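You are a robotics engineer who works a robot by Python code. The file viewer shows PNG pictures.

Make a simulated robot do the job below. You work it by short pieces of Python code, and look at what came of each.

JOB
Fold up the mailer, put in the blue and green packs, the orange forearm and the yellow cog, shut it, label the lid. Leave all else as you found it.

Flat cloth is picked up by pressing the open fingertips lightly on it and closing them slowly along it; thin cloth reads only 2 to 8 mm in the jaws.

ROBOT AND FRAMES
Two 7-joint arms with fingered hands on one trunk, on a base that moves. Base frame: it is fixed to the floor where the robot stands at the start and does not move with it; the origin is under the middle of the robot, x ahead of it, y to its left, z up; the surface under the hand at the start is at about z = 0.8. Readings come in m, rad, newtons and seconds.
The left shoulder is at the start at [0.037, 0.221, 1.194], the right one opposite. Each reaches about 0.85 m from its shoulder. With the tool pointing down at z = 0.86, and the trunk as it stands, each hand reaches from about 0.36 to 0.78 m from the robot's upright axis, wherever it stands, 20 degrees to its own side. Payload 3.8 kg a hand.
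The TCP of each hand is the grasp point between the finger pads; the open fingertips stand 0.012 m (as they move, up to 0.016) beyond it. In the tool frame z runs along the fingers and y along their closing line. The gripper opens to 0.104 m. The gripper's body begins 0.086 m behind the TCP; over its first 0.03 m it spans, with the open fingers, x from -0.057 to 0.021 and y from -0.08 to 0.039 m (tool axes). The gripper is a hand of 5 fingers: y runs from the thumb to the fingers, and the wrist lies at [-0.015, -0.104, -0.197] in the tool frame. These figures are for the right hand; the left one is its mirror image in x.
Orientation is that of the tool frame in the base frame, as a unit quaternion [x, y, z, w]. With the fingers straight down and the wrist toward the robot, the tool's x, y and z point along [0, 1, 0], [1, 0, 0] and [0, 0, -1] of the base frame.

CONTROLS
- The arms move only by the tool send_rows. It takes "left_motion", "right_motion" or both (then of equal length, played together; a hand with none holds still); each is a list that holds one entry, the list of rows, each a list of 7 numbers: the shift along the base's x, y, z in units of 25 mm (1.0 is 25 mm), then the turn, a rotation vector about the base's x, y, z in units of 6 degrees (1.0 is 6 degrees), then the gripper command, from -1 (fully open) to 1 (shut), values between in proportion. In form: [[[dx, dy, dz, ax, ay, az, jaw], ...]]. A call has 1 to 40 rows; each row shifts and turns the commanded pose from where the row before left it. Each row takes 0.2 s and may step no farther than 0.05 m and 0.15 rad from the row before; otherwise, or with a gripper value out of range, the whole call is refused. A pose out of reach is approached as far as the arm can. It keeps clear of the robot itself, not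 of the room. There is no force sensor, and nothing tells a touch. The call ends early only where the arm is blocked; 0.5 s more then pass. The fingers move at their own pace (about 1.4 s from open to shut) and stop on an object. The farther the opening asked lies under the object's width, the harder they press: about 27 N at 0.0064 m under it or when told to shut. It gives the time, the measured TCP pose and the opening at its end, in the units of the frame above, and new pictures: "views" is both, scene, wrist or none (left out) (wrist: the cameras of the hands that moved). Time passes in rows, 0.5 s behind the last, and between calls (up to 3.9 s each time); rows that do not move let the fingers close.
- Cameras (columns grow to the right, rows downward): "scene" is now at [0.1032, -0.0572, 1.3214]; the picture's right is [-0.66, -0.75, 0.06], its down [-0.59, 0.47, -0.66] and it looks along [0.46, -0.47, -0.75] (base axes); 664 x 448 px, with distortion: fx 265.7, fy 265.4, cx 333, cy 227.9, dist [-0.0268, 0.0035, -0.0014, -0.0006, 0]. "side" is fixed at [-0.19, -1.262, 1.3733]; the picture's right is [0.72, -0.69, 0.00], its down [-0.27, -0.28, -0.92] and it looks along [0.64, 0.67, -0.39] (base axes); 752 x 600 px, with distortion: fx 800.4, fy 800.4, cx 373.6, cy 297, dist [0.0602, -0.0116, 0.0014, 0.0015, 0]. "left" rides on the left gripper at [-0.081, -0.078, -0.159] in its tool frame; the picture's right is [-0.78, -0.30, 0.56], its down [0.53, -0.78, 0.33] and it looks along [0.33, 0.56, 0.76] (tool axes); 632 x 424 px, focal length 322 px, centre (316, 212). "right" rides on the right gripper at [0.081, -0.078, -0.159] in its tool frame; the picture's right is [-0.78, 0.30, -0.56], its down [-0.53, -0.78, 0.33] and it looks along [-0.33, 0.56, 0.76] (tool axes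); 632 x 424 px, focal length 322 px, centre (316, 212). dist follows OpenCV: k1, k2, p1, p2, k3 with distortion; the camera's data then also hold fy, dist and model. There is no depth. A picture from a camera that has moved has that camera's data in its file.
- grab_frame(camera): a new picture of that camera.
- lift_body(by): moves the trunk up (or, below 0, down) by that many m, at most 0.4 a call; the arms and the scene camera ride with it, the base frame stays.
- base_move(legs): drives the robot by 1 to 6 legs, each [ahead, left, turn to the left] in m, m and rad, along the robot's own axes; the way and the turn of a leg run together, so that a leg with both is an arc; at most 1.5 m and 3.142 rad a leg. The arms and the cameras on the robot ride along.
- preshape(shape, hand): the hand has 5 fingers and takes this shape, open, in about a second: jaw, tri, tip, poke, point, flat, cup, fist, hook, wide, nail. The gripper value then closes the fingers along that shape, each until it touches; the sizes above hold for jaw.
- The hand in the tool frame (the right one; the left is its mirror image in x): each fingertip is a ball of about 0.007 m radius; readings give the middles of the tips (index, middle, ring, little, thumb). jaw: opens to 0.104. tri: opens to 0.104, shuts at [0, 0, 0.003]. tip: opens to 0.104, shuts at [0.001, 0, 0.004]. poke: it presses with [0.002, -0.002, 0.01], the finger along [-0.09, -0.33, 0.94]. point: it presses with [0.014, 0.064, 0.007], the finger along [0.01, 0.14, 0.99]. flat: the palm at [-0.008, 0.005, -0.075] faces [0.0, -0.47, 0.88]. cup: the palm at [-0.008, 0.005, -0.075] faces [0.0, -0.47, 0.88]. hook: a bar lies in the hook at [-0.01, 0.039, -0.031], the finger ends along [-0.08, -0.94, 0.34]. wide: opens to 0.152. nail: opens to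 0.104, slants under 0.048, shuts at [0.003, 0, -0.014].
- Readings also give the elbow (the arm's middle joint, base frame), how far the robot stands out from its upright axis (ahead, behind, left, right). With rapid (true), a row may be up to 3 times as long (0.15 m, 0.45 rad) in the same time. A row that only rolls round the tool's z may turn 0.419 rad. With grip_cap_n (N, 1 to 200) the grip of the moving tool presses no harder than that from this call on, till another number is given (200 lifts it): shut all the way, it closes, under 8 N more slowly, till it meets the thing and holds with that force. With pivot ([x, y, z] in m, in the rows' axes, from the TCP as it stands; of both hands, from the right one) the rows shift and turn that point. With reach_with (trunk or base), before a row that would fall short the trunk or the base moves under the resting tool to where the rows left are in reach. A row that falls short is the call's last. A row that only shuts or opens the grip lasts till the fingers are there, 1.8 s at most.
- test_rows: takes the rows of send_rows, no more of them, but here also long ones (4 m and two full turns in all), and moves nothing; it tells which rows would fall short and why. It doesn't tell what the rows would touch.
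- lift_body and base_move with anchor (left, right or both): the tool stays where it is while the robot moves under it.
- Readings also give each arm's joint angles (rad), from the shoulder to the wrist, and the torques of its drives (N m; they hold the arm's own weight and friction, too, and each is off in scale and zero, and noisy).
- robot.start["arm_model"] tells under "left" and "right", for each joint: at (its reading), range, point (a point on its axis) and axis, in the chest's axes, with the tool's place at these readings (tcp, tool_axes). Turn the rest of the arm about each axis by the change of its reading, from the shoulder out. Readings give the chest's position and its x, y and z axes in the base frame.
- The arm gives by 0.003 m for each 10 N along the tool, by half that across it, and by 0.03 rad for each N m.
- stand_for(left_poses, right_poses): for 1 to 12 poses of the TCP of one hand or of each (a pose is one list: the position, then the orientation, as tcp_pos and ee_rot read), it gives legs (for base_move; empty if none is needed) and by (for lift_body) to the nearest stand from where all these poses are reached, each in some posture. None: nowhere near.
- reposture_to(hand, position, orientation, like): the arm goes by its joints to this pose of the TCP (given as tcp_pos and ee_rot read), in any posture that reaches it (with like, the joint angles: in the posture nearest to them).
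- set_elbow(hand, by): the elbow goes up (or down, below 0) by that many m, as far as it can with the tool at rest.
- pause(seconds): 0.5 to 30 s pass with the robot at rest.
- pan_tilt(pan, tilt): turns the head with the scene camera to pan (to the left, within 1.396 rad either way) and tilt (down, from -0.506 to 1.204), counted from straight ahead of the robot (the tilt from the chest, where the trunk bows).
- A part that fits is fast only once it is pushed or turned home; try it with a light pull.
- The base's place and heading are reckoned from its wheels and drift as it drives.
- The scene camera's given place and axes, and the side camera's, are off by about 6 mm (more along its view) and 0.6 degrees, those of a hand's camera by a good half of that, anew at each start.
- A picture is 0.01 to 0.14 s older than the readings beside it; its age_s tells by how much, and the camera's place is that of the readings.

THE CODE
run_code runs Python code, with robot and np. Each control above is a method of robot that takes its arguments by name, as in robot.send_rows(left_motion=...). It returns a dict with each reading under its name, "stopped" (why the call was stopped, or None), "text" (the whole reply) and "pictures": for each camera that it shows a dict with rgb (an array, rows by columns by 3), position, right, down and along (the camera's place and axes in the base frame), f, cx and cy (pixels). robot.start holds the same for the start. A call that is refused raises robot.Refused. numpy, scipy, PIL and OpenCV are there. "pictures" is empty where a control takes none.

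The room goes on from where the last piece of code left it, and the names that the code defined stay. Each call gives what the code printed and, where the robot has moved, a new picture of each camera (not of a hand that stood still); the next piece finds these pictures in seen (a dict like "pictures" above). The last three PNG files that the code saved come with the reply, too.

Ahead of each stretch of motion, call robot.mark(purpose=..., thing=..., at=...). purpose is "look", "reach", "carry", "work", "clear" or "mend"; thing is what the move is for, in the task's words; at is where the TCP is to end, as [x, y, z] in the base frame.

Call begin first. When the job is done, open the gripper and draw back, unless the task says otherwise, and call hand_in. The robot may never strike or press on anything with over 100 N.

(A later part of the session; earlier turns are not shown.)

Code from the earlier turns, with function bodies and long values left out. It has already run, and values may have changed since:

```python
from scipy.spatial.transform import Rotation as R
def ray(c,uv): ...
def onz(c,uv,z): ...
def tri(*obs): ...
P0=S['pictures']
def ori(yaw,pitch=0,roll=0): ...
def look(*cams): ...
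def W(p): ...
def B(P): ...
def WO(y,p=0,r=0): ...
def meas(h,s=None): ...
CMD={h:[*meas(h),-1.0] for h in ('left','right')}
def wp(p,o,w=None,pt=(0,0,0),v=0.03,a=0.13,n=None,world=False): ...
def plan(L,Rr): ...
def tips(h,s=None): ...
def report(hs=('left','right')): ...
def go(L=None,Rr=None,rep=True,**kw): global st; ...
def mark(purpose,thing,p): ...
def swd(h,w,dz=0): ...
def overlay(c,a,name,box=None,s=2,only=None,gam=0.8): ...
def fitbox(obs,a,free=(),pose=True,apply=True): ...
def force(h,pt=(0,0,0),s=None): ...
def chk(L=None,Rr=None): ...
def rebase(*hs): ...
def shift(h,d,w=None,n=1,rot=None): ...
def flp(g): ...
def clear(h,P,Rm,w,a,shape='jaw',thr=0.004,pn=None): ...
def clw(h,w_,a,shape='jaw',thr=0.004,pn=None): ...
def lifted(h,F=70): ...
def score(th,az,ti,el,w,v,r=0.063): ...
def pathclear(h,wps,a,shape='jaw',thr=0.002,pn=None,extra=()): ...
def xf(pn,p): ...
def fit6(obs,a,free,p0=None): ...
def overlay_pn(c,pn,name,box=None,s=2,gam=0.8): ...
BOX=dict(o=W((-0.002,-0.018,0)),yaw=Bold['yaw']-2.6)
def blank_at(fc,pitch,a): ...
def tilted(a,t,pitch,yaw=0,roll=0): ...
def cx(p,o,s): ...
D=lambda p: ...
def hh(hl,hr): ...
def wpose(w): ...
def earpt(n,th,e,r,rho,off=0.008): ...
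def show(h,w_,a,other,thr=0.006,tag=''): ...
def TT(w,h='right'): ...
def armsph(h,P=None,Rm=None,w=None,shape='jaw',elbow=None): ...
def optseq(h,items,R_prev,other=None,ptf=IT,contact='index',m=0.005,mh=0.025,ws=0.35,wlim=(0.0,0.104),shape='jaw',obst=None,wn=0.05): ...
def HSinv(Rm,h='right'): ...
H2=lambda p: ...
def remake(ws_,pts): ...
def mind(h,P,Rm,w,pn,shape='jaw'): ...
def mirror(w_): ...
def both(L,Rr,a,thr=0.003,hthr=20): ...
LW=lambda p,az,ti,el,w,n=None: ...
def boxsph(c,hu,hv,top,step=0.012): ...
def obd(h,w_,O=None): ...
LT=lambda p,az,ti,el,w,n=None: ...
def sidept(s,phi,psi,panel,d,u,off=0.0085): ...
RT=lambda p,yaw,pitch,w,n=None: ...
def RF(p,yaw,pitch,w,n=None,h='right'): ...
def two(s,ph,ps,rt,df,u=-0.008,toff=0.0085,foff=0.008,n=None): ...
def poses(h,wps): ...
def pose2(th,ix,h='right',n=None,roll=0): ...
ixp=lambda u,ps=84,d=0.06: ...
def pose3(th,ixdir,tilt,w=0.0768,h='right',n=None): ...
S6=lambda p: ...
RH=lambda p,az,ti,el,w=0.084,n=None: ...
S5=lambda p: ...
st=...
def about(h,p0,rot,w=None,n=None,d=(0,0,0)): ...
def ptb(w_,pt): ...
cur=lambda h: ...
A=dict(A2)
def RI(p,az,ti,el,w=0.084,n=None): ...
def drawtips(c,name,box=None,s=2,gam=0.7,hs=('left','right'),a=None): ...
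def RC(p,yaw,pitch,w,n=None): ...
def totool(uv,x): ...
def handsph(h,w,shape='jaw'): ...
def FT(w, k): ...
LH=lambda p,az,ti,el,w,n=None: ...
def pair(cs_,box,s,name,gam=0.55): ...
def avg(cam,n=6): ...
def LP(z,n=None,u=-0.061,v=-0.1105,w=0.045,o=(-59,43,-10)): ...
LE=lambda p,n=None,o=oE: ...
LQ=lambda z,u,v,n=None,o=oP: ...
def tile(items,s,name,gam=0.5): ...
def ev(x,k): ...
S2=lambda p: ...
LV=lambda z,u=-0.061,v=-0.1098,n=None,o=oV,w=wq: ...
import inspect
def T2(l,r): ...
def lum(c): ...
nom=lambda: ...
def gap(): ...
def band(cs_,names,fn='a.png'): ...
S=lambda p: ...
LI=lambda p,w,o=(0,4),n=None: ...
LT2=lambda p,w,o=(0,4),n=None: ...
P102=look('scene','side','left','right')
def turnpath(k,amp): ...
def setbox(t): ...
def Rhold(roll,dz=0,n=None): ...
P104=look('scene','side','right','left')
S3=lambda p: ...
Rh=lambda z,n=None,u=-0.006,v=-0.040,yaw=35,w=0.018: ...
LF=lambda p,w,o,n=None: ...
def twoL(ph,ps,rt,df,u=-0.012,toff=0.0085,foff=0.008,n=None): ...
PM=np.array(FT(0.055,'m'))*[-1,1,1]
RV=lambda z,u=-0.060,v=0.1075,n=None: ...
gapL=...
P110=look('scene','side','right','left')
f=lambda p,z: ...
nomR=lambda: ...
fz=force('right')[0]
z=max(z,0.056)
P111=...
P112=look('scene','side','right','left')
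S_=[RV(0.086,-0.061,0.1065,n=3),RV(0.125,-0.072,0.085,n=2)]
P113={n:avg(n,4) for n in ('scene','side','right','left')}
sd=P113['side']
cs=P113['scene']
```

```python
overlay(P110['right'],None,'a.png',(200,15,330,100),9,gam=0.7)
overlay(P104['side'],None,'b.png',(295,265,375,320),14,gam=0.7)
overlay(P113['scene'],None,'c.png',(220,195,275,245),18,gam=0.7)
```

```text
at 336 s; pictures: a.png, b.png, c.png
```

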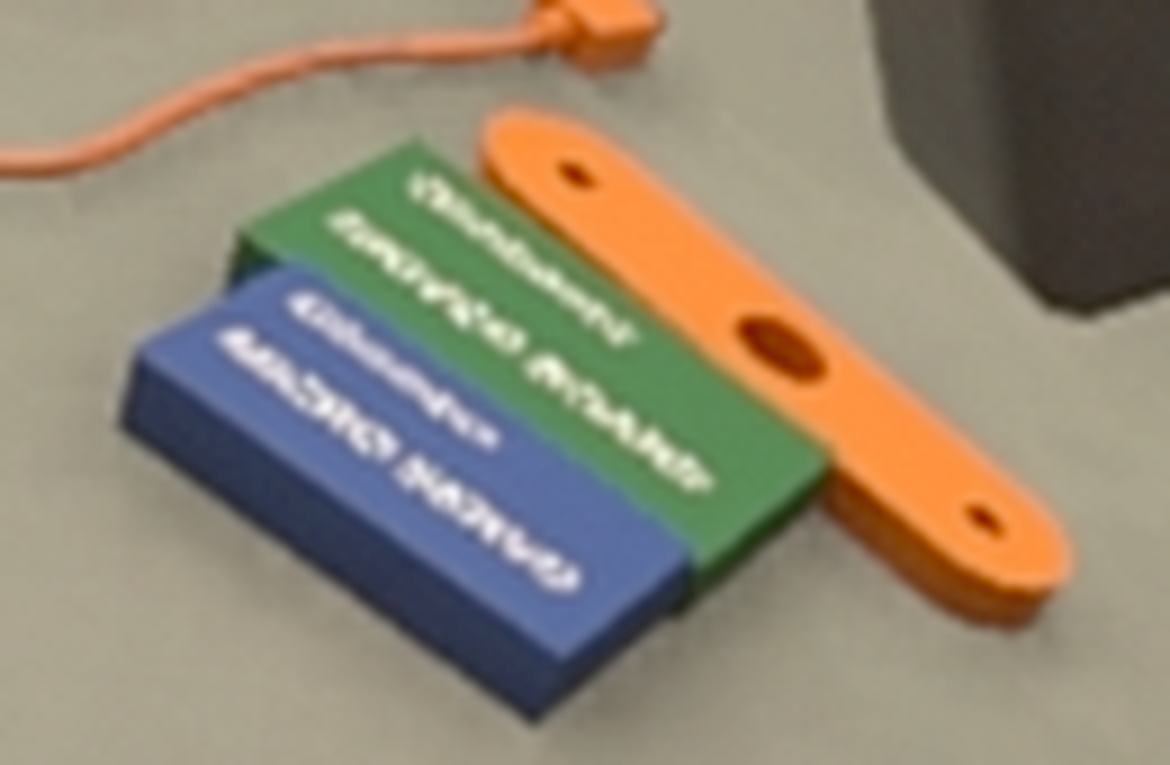

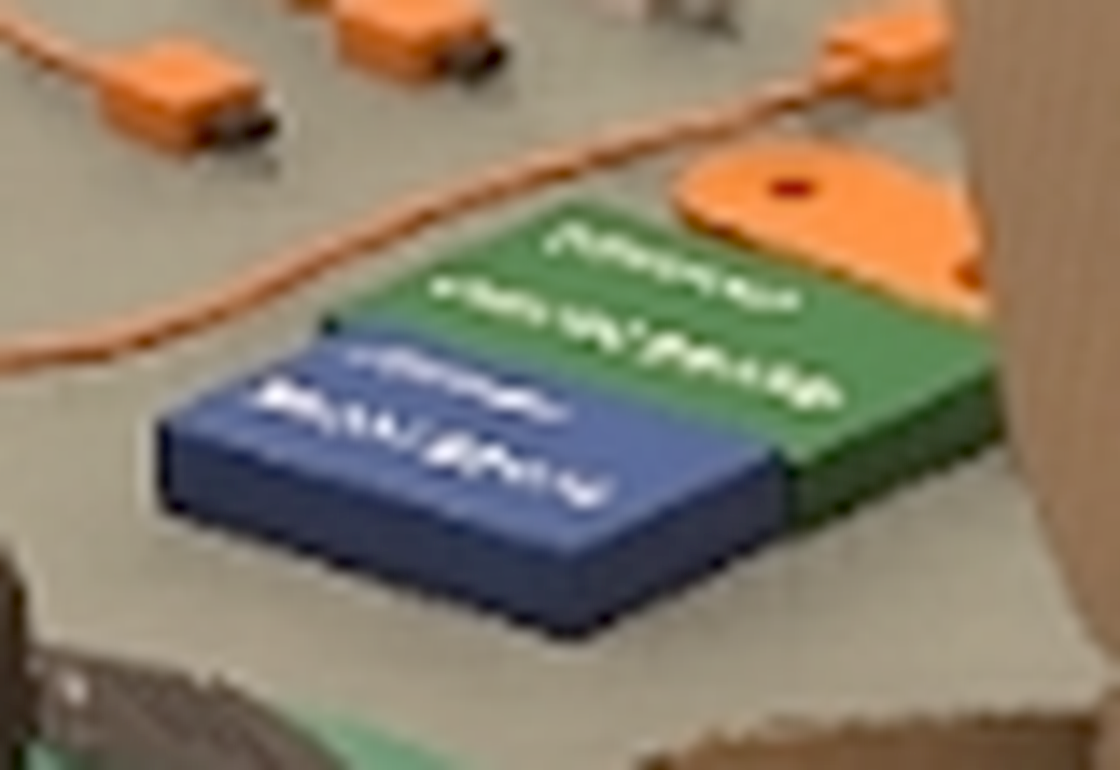

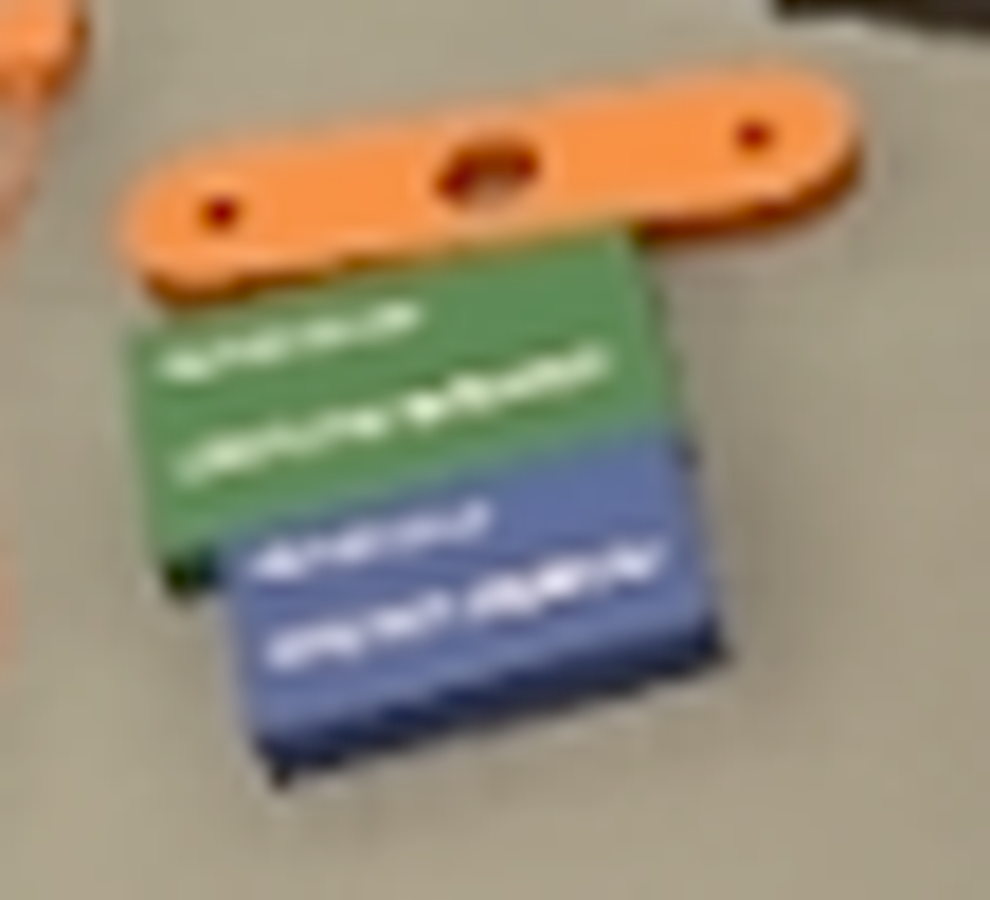

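```python
ca,cb,cc=P110['right'],P104['side'],P113['scene']
fa=lambda p:(ca,cx(p,(200,15),9)); fb=lambda p:(cb,cx(p,(295,265),14)); fc=lambda p:(cc,cx(p,(220,195),18))
PT={}
for n,o in dict(bFL=[fa((137,350)),fb((158,420)),fc((255,735))],bFR=[fa((560,657)),fb((570,552)),fc((715,615))],bBR=[fa((695,553)),fb((788,450)),fc((675,412))],bBL=[fa((288,258)),fc((222,535))],bFRb=[fa((535,725)),fb((575,645))],bFLb=[fa((120,425)),fb((158,510))],
   gFL=[fa((241,232)),fb((322,312)),fc((160,552))],gBL=[fa((413,138)),fb((580,197)),fc((128,322))],gBR=[fa((836,450)),fc((632,228))],gFR=[fa((698,575)),fb((800,465))],
   hL=[fa((577,174)),fb((790,187)),fc((220,212))],hM=[fa((780,348)),fc((487,172))],hR=[fa((983,519)),fc((752,135))]).items():
    P,r=tri(*o); PT[n]=P; print(n,P.round(4),r)
```

```text
bFL [ 0.6554 -0.2059  0.8126] [1.6, 0.8, 0.3]
bFR [ 0.6663 -0.2755  0.8121] [1.6, 0.7, 0.4]
bBR [ 0.7098 -0.2698  0.8124] [2.0, 0.3, 0.8]
bBL [ 0.6951 -0.1994  0.8141] [1.7, 0.8]
bFRb [ 0.6692 -0.2732  0.7975] [0.9, 0.7]
bFLb [ 0.6577 -0.2033  0.7984] [0.9, 0.6]
gFL [ 0.6977 -0.1891  0.811 ] [1.9, 0.8, 0.4]
gBL [ 0.751  -0.1807  0.8109] [2.3, 0.8, 0.7]
gBR [ 0.7541 -0.2646  0.8141] [0.7, 0.3]
gFR [ 0.7118 -0.269   0.8082] [1.4, 1.0]
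hL [ 0.7777 -0.1945  0.8093] [1.4, 0.7, 0.4]
hM [ 0.7792 -0.2388  0.8079] [1.0, 0.5]
hR [ 0.7795 -0.2838  0.8081] [0.8, 0.4]
at 336 s; pictures: none, as the robot has not moved
```

```python
def mz(o,z): return np.mean([onz(c,uv,z) for c,uv in o],0)
bl=np.array([mz(o,0.8159) for o in ([fa((137,350)),fc((255,735))],[fa((560,657)),fc((715,615))],[fa((695,553)),fc((675,412))],[fa((288,258)),fc((222,535))])])
gr=np.array([mz(o,0.814) for o in ([fa((241,232)),fc((160,552))],[fa((698,575))],[fa((836,450)),fc((632,228))],[fa((413,138)),fc((128,322))])])
fo=np.array([mz(o,0.812) for o in ([fa((577,174)),fc((220,212))],[fa((780,348)),fc((487,172))],[fa((983,519)),fc((752,135))])])
for n,q in (('blue',bl),('green',gr)):
    d=(q[0]-q[1]+q[3]-q[2])/2; e=(q[3]-q[0]+q[2]-q[1])/2; print(n,q.mean(0).round(4),'len',np.linalg.norm(d).round(4),'wid',np.linalg.norm(e).round(4),'yaw',np.degrees(np.arctan2(-d[0],d[1])).round(1))
print(fo,np.degrees(np.arctan2(-(fo[0]-fo[2])[0],(fo[0]-fo[2])[1])))
print('cog',onz(P113['side'],(537.5,407),0.8134))
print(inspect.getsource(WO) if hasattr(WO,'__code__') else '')
def GW(p,yaw,w,tilt=0,pitch=0,n=None,**k):
    """world grasp pose; tilt: about the closing axis, wrist toward -x"""
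    Rm=ori(yaw,pitch)@R.from_rotvec([0,np.radians(tilt),0]).as_matrix(); return wp(p,Rm,w,world=True,n=n,**k)
for tilt in (-25,25): 
    w_=GW((0.677,-0.24,0.815),-82,0.1,tilt); print(tilt,swd('left',w_),(w_['P']+w_['R']@[0.015,-0.104,-0.197]).round(3))
for pit in (0,5): print(swd('left',GW((0.775,-0.243,0.8135),0,0.06,pitch=pit)),swd('right',GW((0.631,-0.736,0.8135),0,0.08,pitch=pit)),swd('right',GW((0.631,-0.736,0.8135),10,0.08,pitch=pit)))
```

```text
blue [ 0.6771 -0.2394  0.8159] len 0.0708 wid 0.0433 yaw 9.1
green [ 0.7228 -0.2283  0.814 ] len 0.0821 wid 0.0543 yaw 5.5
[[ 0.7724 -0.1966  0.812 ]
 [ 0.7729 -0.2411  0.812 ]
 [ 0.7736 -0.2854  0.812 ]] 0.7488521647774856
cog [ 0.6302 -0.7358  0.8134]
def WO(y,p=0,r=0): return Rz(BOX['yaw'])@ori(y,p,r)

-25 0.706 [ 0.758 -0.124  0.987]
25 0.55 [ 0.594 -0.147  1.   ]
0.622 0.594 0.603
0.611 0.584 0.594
at 336 s; pictures: none, as the robot has not moved
```

```python
overlay(P102['side'],None,'a.png',(0,280,260,600),3.3,gam=0.45)
def inplane(c,uv,lat,pose):
    o,d=ray(c,uv); x,y,h=pose; nrm=np.array([-np.sin(h),np.cos(h),0]); p0=np.array([x,y,0])+lat*nrm; t=(p0-o)@nrm/(d@nrm); P=o+t*d
    return np.array([(P-p0)@[np.cos(h),np.sin(h),0],P[2]]).round(3),P.round(3)
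for lat in (-0.06,-0.09,-0.12):
    print(lat,inplane(P102['side'],(97,484),lat,(0.0374,-0.3527,-0.206)),inplane(P102['side'],(124,488),lat,(0.0374,-0.3527,-0.206))[0],inplane(P0['side'],(14,570),lat,(0,0,0))[0],inplane(P102['side'],(20,385),lat,(0.0374,-0.3527,-0.206))[0])
for pts in ([[0.773,-0.241,0.8135,*R.from_matrix(ori(1,2)).as_quat()]],[[0.723,-0.228,0.8135,*R.from_matrix(GW((0,0,0),-83,0.1,12)['R']).as_quat()]]):
    r_=robot.stand_for(left_poses=pts); print({k:v for k,v in r_.items() if k in('legs','by')},r_['text'][:200])
```

```text
-0.06 (array([0.116, 0.777]), array([ 0.138, -0.435,  0.777])) [0.146 0.759] [0.119 0.417] [0.052 0.933]
-0.09 (array([0.111, 0.797]), array([ 0.127, -0.463,  0.797])) [0.14  0.779] [0.112 0.44 ] [0.049 0.948]
-0.12 (array([0.105, 0.817]), array([ 0.116, -0.492,  0.817])) [0.134 0.8  ] [0.104 0.464] [0.046 0.963]
{'legs': [], 'by': -0.2} legs: []
by: -0.2
{'legs': [], 'by': -0.3} legs: []
by: -0.3
at 336 s; pictures: scene, side, a.png
```

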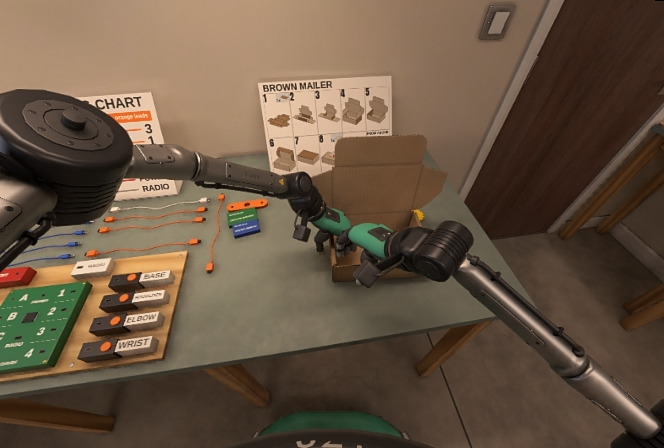

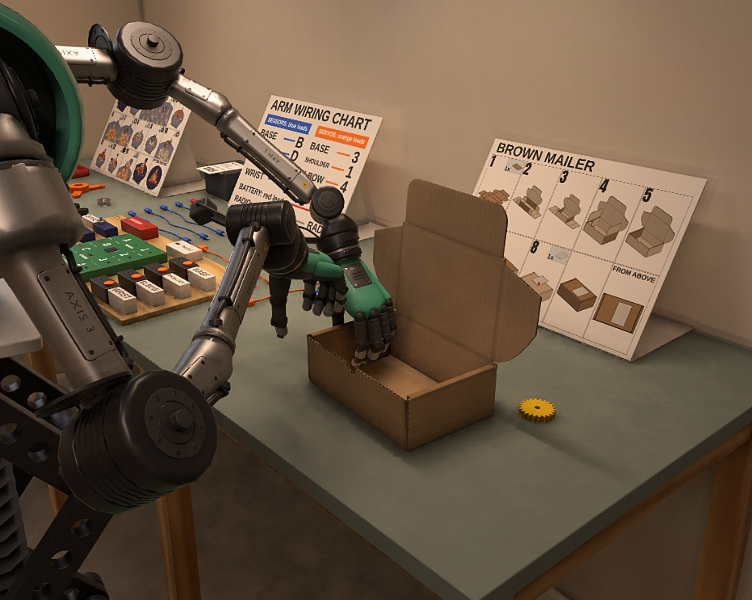

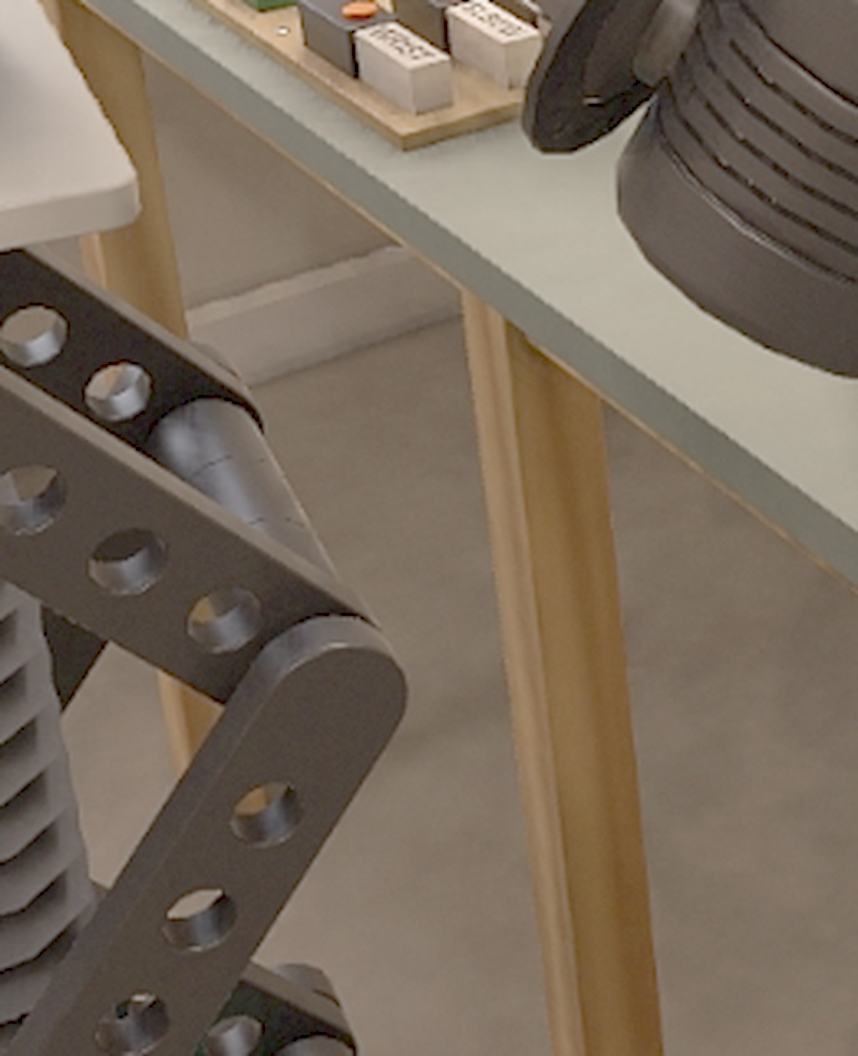

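```python
BOX['o']=W((0.003,-0.002,0)); BOX['o'][2]=0.8014; A.update(F=87,B=85,lid=0)
BOX0=dict(o=BOX['o'].copy(),yaw=BOX['yaw']); print(BOX0, B(CMD['left'][0]))
pL=np.array([-0.002,0.1135,0.031])
def setbox(t,tgt=(0.475,-0.438,0.8014),yaw=-9):
    BOX['o']=BOX0['o']+(np.array(tgt)-BOX0['o'])*t; BOX['yaw']=BOX0['yaw']+(yaw-BOX0['yaw'])*t
L1=[RC(pL,-90,-7,0.005,n=3),1]
setbox(1); L1+=[RC(pL+[0,0,0.001],-90,-7,0.005,n=7)]
R1=[GW((0.40,-0.56,0.945),14,0.06,pitch=8,n=3),GW((0.42,-0.70,0.965),18,0.07,pitch=6,n=4),GW((0.50,-0.745,0.98),20,0.08,pitch=4,n=4)]
setbox(0)
ps,n=plan(L1,R1)
for i in range(n):
    setbox(np.clip((i-3)/7,0,1)); f=lambda p:(p[0],p[1],(1-p[2])/2*0.104)
    print(i,hh(f(ps['left'][i]),f(ps['right'][i])),clear('right',*f(ps['right'][i]),A,thr=0.03))
setbox(0); chk(L1,R1)
```

```text
{'o': array([ 0.5235, -0.5689,  0.8014]), 'yaw': np.float64(-6.149690171794918)} [-0.002  0.111  0.03 ]
0 (51, 'palm0', 'middle') {}
1 (67, 'palm0', 'index') {}
2 (87, 'palm0', 'index') {}
3 (105, 'palm0', 'index') {}
4 (142, 'palm0', 'index') {}
5 (187, 'palm0', 'index') {}
6 (235, 'palm0', 'index') {}
7 (259, 'little', 'index') {}
8 (282, 'little', 'index') {}
9 (309, 'little', 'index') {}
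10 (339, 'little', 'index') {}
11 rows: ok
at 336 s; pictures: scene, side
```

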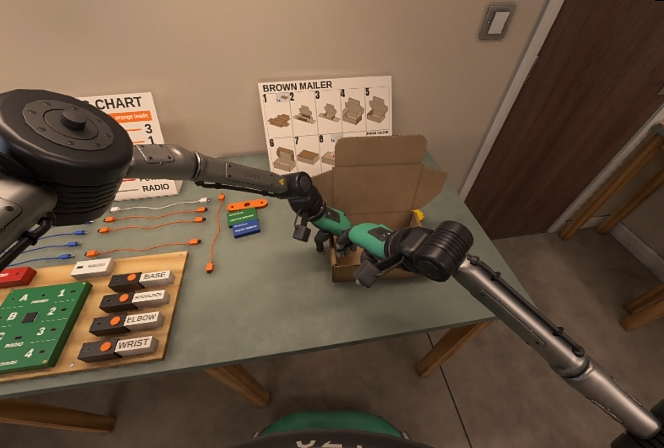

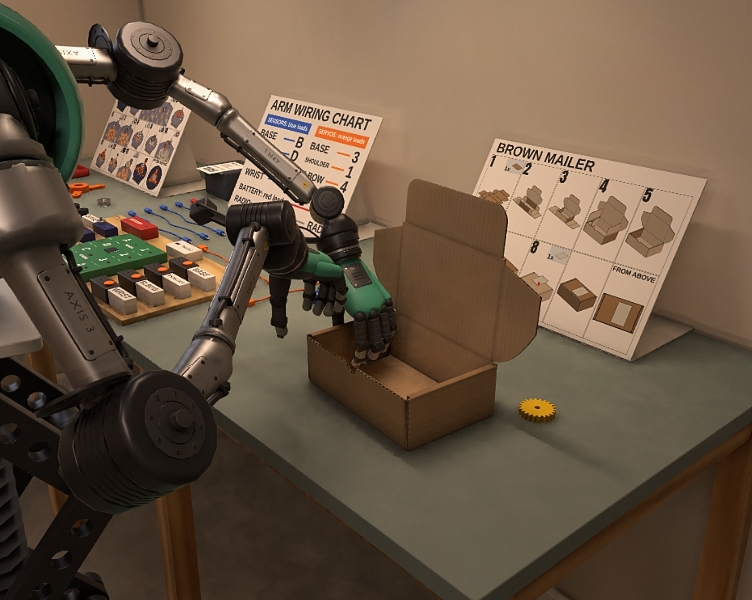

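```python
mark('carry','mailer: draw it to the middle, clear of the cog',L1[-1])
go(L1,R1); setbox(1); print(gapL(),force('left')[0])
P114=look('scene','side','right','left')
overlay(avg('scene',4),A,'a.png',(200,130,440,330),5,gam=0.7)
overlay(P114['right'],A,'b.png',None,2,gam=0.55)
overlay(P114['left'],A,'c.png',None,2,gam=0.55)
```

```text
left tcp [-0.0585  0.2388  0.0312] err mm [ 0.1  0.4 -0.8] deg 0.3 w 0.0078 
   index [-0.0649  0.2285  0.0273] thumb [-0.0589  0.2479  0.0304] elbow [-0.2   0.52  0.45] 
   q [1.642, 0.674, -2.255, 1.597, -0.984, 0.538, 2.086] tau [14.69, 0.43, 6.69, 0.33, 0.28, -0.1, 0.18]
right tcp [-0.0017 -0.1786  0.1774] err mm [ 2.8 -0.9 -1.2] deg 0.2 w 0.0786 
   index [ 0.0377 -0.1533  0.177 ] thumb [-0.0453 -0.1995  0.1713] elbow [-0.42 -0.3   0.31] 
   q [0.525, 0.965, -0.405, 1.724, 1.201, -1.084, -0.211] tau [12.98, 7.73, 5.37, 1.91, 0.18, 0.99, 0.06]
[5.9 3.4 0.9] [ 0.1 -1.  -1.6]
at 340 s; pictures: scene, right, left, side, a.png, b.png, c.png
```

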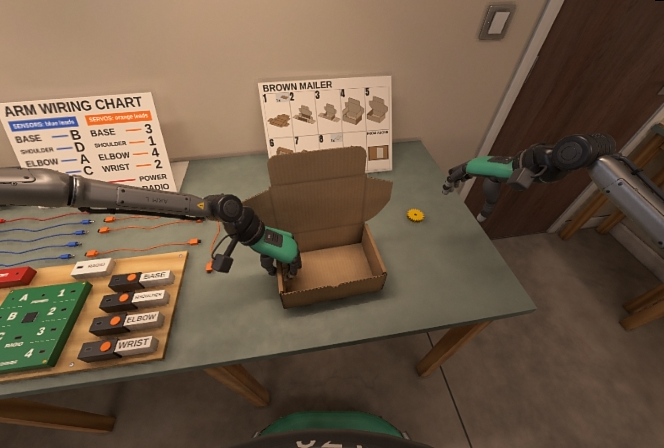

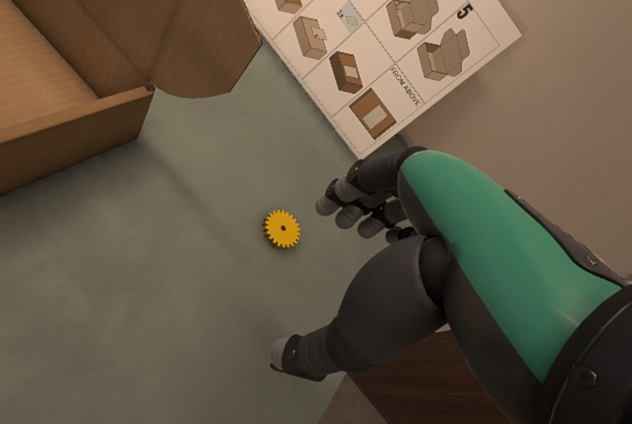

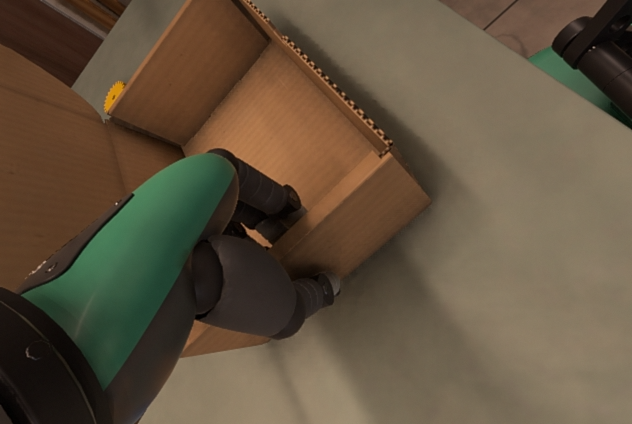

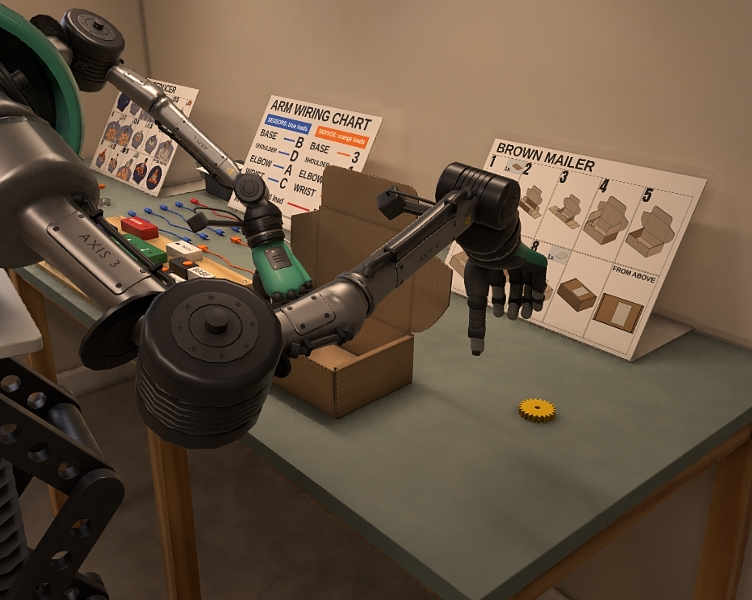

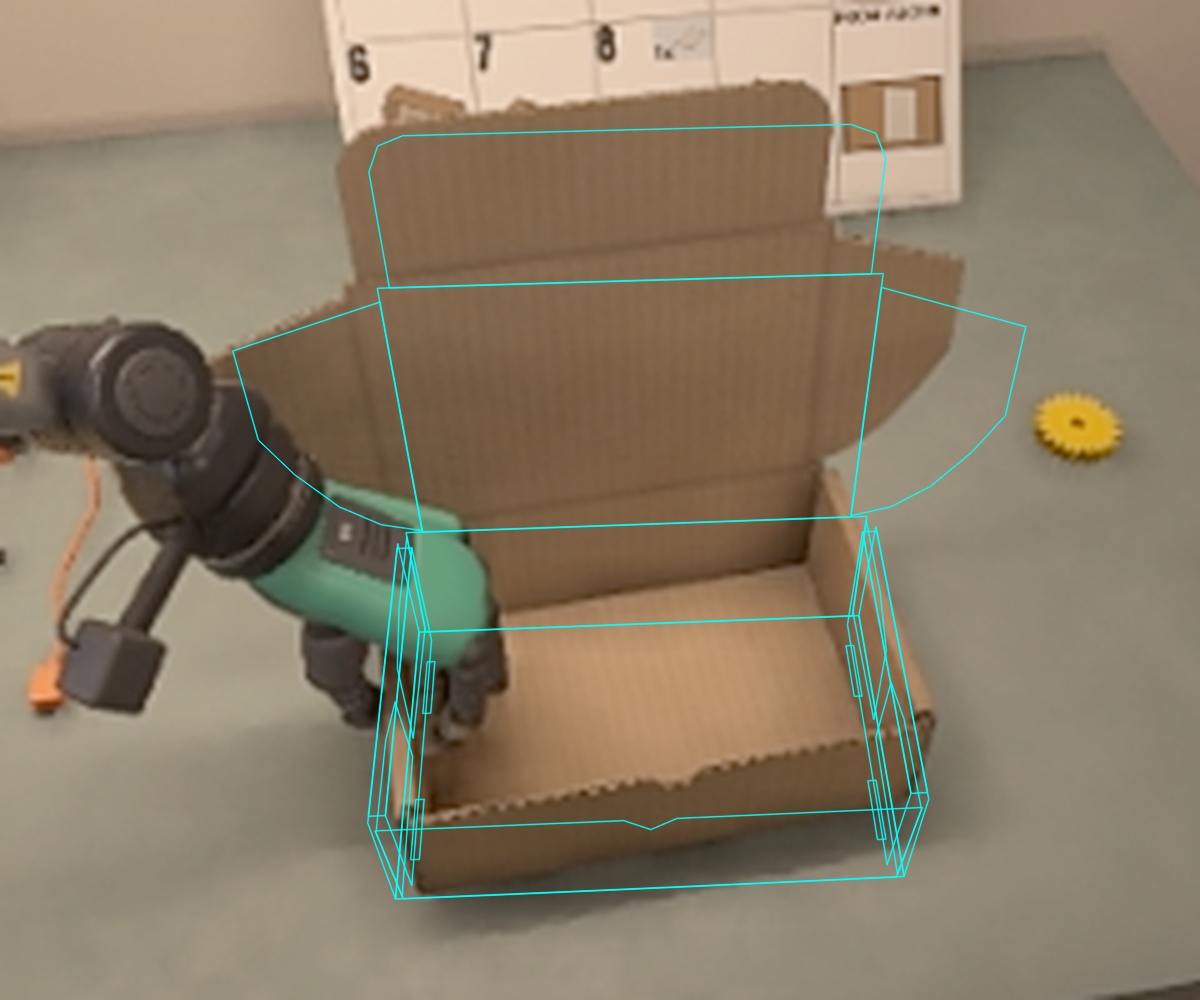

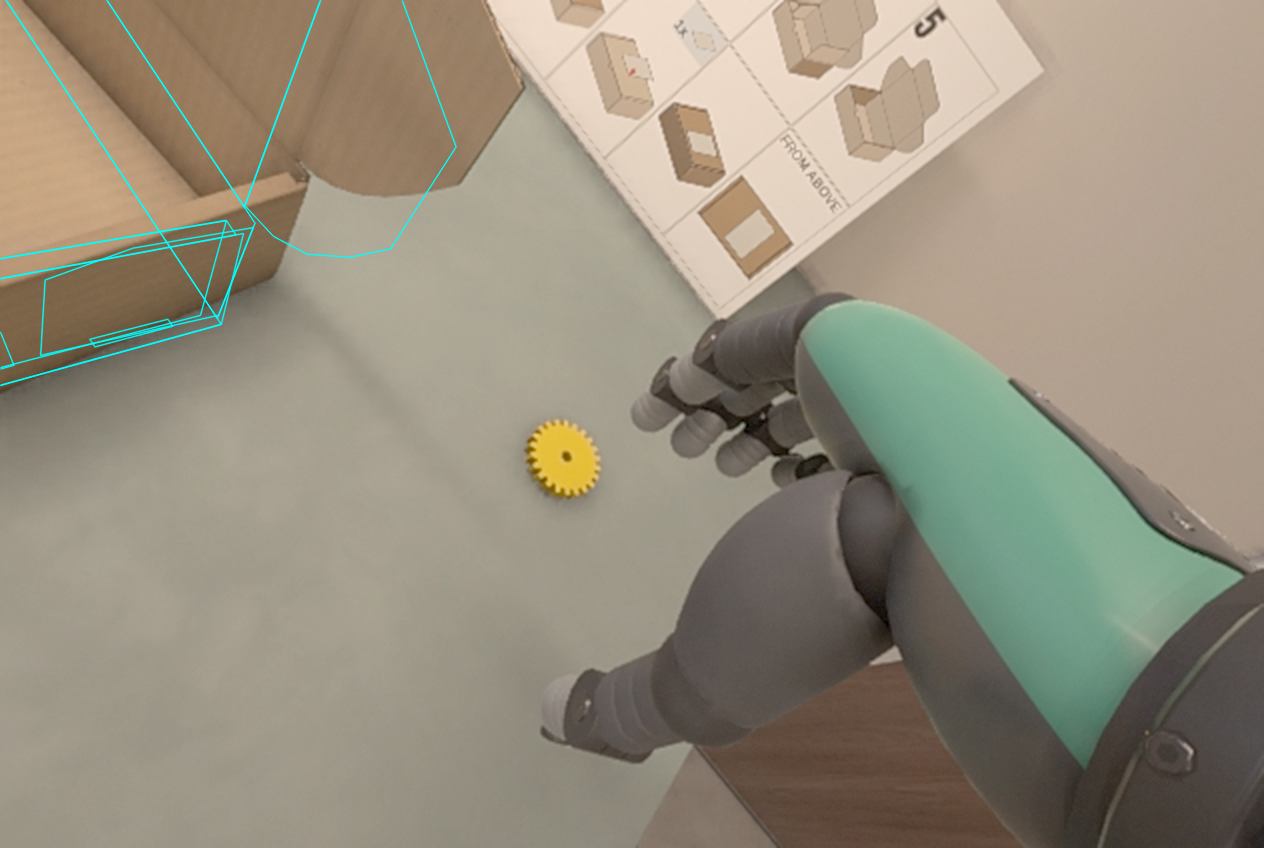

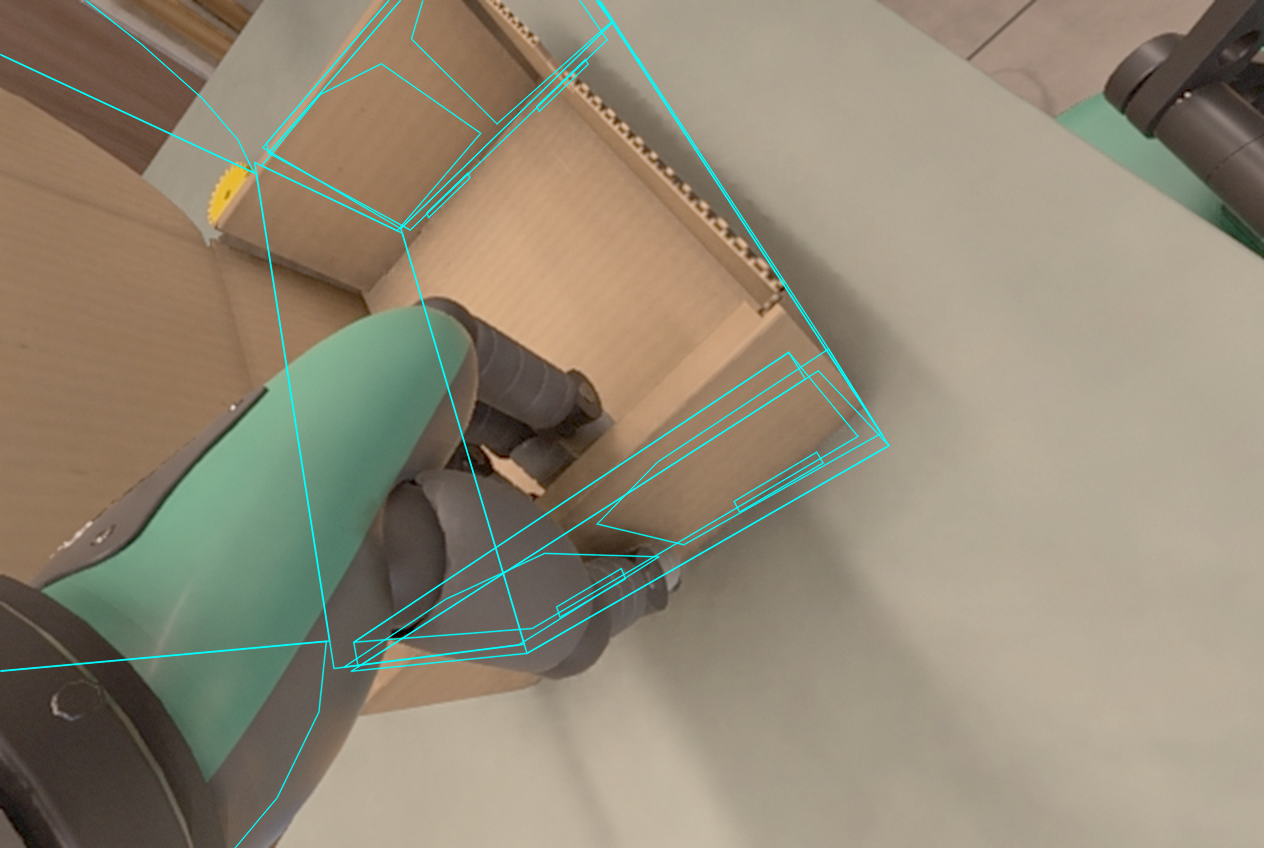

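```python
cs,cr,cl,sd=P114['scene'],P114['right'],P114['left'],P114['side']; S4=lambda p:cx(p,(200,130),5)
obs=[(cr,H2((274,277)),'base',.075,-.1175),(cr,H2((524,86)),'flR',.263,-.171),(cr,H2((304,164)),'B',.149,-.108),(cl,H2((863,402)),'base',-.075,.1175),(cl,H2((782,290)),'F',-.149,.113),(cl,H2((363,292)),'base',.073,-.108),(cl,H2((540,683)),'base',.075,.1175),
(cs,S4((965,262)),'flR',.263,-.171),(cs,S4((835,220)),'lid',.293,-.105),(cs,S4((348,283)),'lid',.293,.105),(cs,S4((420,892)),'base',-.074,.1165),(cs,S4((402,826)),'F',-.149,.113),(cs,S4((928,728)),'F',-.149,-.113),(sd,(335,419),'base',-.074,-.1175),(sd,(411,383),'base',.074,-.1175)]
fit6(obs,A,('F','B','lid'),p0=[0.02,0,0,0,0,0.14])
fitbox(obs,A,('F','B','lid')); print(BOX)
cog,r=tri((cr,H2((566.5,456.5))),(sd,(537.5,407)),(cs,S4((1078,423)))); print(cog,r,onz(cr,H2((566.5,456.5)),0.8134),onz(cr,H2((600,460)),0.8134)-onz(cr,H2((532,455)),0.8134))
report(('left',))
bc=bl.mean(0); gc=gr.mean(0)
def packpose(c,yaw,z,w,back=-0.006,tilt=13,n=None):
    return GW(np.r_[c[:2]+back*np.array([np.cos(np.radians(yaw)),np.sin(np.radians(yaw))]),z],yaw-90,w,tilt=tilt,n=n)
L2=[shift('left',(0,-0.001,0.002),0.04,n=2),1,shift('left',(-0.004,0,0.085),0.05,n=3),GW((0.50,-0.25,0.955),-92,0.08,tilt=6,n=2),GW((0.585,-0.215,0.975),-85,0.1,tilt=12,n=3),packpose(bc,9,0.985,0.1,n=2)]
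R2=[3,GW((0.575,-0.74,0.985),20,0.08,n=4)]
both(L2,R2,A,thr=0.012); print([swd('left',w_) for w_ in L2 if not isinstance(w_,int)]); chk(L2,R2)
```

```text
t [0.0171 0.0005 0.0036] rot [-0.2  0.8  9.4] {'F': 87.2, 'B': 86.4, 'lid': 0.4} res [3.2 1.  2.1 3.3 0.3 0.9 1.9 0.7 0.9 2.4 0.8 1.2 1.7 2.  1.6]
shift [0.0183 0.0002] turn 10.02 {'F': np.float64(88.0), 'B': np.float64(86.3), 'lid': np.float64(-0.9)} res [4.4 2.8 3.7 3.6 2.6 3.7 0.6 0.1 1.4 2.8 1.9 1.9 1.5 1.8 0.2]
{'o': array([ 0.4931, -0.4407,  0.8014]), 'yaw': np.float64(1.0212960233350508)}
[ 0.6336 -0.7316  0.8096] [1.9, 1.4, 0.3] [ 0.6293 -0.7291  0.8134] [ 0.037  -0.0313  0.    ]
left tcp [-0.0002  0.1155  0.0312] err mm [ 0.1  0.4 -0.8] deg 0.3 w 0.0078 
   index [-0.0078  0.1061  0.0273] thumb [0.0005 0.1246 0.0304] elbow [-0.11  0.41  0.45] 
   q [1.642, 0.674, -2.255, 1.597, -0.984, 0.538, 2.086] tau [14.69, 0.43, 6.69, 0.33, 0.28, -0.1, 0.18]
0  L {'eFL:index_tip': 7, 'eBL:middle_tip': 10, 'oL:thumb': 12, 'oL:index_tip': 10, 'oL:thumb_tip': 9, 'sL:thumb': 12, 'iL:ring_tip': 9, 'iL:index': 12, 'iL:index_tip': 3, 'iL:middle_tip': 6} R {}
8  L {'flL:ring_tip': 12, 'flL:little': 2, 'flL:little_tip': -1} R {}
9  L {'flL:little': 11, 'flL:ring_tip': 0, 'flL:middle_tip': -3, 'flL:ring': -6, 'flL:middle': 0} R {}
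10  L {'flL:middle': 9, 'flL:index': -9, 'flL:index_tip': -1} R {}
[0.476, 0.441, 0.405, 0.453, 0.525]
13 rows: ok
at 340 s; pictures: scene, side
```

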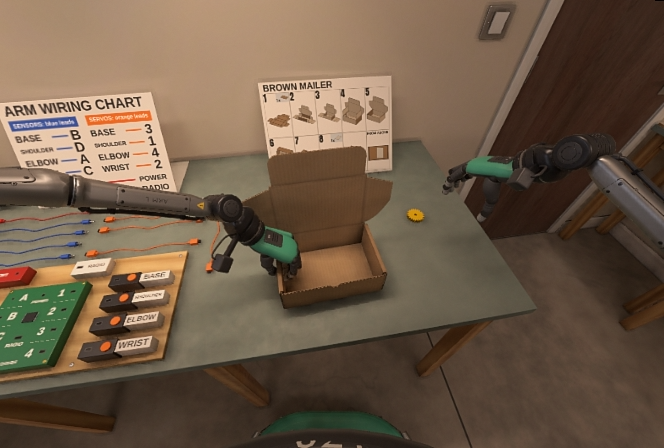

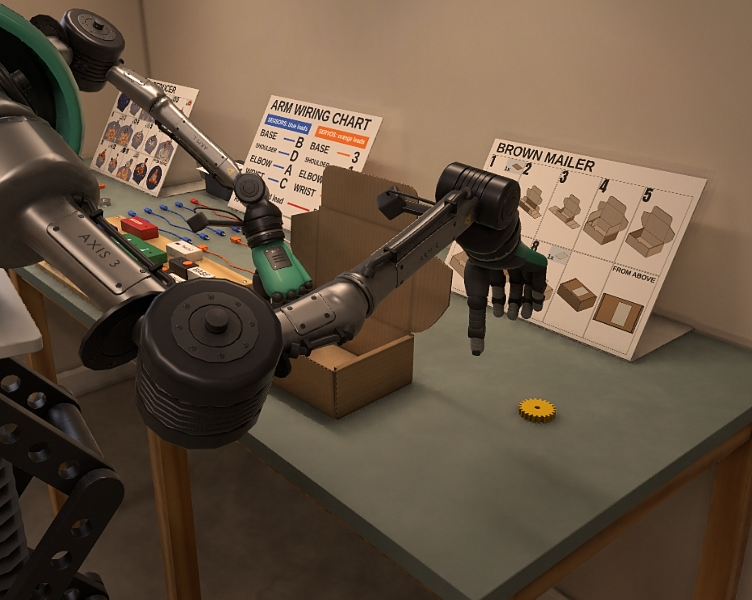

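```python
L2=[shift('left',(0,-0.001,0.002),0.04,n=2),1,shift('left',(-0.004,0,0.085),0.045,n=3),GW((0.505,-0.225,0.955),-94,0.05,tilt=5,n=3),GW((0.57,-0.188,0.972),-88,0.065,tilt=10,n=2),GW((0.635,-0.20,0.982),-84,0.09,tilt=13,n=2),packpose(bc,9,0.985,0.104,n=2)]
R2=[5,GW((0.60,-0.738,0.99),20,0.082,n=7)]
both(L2,R2,A,thr=0.016)
low=lambda w_:dict(w_,P=w_['P']-[0,0,0.12])
print(clw('left',low(L2[-1]),A,thr=0.03),clw('right',low(R2[-1]),A,thr=0.04))
if chk(L2,R2):
    mark('reach','blue pack',L2[-1]); go(L2,R2,rep=False)
    mark('reach','blue pack',low(L2[-1]))
    st=robot.lift_body(by=-0.12); print(st['stopped'],st['chest position']); rebase('left','right'); print(meas('left')[0],meas('right')[0]); report()
P115=look('scene','side','right','left')
overlay(P115['left'],None,'a.png',None,2,gam=0.6)
overlay(P115['right'],A,'b.png',None,2,gam=0.6)
```

```text
0  L {'eFL:thumb_tip': 14, 'eFL:index': 15, 'eFL:index_tip': 7, 'eFL:middle_tip': 13, 'eBL:index_tip': 13, 'eBL:ring_tip': 13, 'eBL:middle_tip': 10, 'eBL:thumb': 15, 'eBL:thumb_tip': 12, 'oL:middle_tip': 13, 'oL:thumb': 12, 'oL:index_tip': 10, 'oL:thumb_tip': 9, 'sL:thumb': 12, 'iL:index': 12, 'iL:index_tip': 3, 'iL:ring_tip': 9, 'iL:middle_tip': 6, 'iL:middle': 14, 'iL:little_tip': 14, 'iL:thumb_tip': 16} R {}
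1  L {'eFL:index_tip': 16, 'oL:thumb': 15, 'sL:thumb': 15, 'iL:middle_tip': 15, 'iL:index_tip': 12} R {}
2  L {'eFL:index_tip': 16, 'oL:thumb': 15, 'sL:thumb': 15, 'iL:middle_tip': 15, 'iL:index_tip': 12} R {}
3  L {'iL:middle_tip': 16, 'iL:index_tip': 13} R {}
4  L {'sL:index_tip': 14, 'iL:index_tip': 14} R {}
9  L {'flL:ring': 13, 'flL:little_tip': 14, 'flL:little': 8} R {}
{} {}
15 rows: ok
None [0.0545, -0.3563, 1.1359]
[ 0.6711 -0.2401  0.8656] [ 0.6004 -0.7362  0.8713]
left tcp [0.1815 0.1974 0.0642] err mm [0. 0. 0.] deg 0.0 w 0.098 
   index [0.1843 0.1405 0.0597] thumb [0.1739 0.2556 0.0625] elbow [-0.12  0.49  0.31] 
   q [1.609, 1.028, -1.599, 1.52, -1.281, 0.833, 2.196] tau [13.56, 0.76, 8.55, 0.33, 0.46, -0.62, 0.19]
right tcp [ 0.102  -0.2974  0.0699] err mm [0. 0. 0.] deg 0.0 w 0.0804 
   index [ 0.1457 -0.2759  0.0656] thumb [ 0.0558 -0.3129  0.0671] elbow [-0.3  -0.33  0.17] 
   q [0.899, 0.628, -0.394, 1.424, 0.983, -1.328, -0.302] tau [15.46, 4.2, 4.0, 2.73, 0.29, 1.06, -0.01]
at 346 s; pictures: scene, right, left, side, a.png, b.png
```

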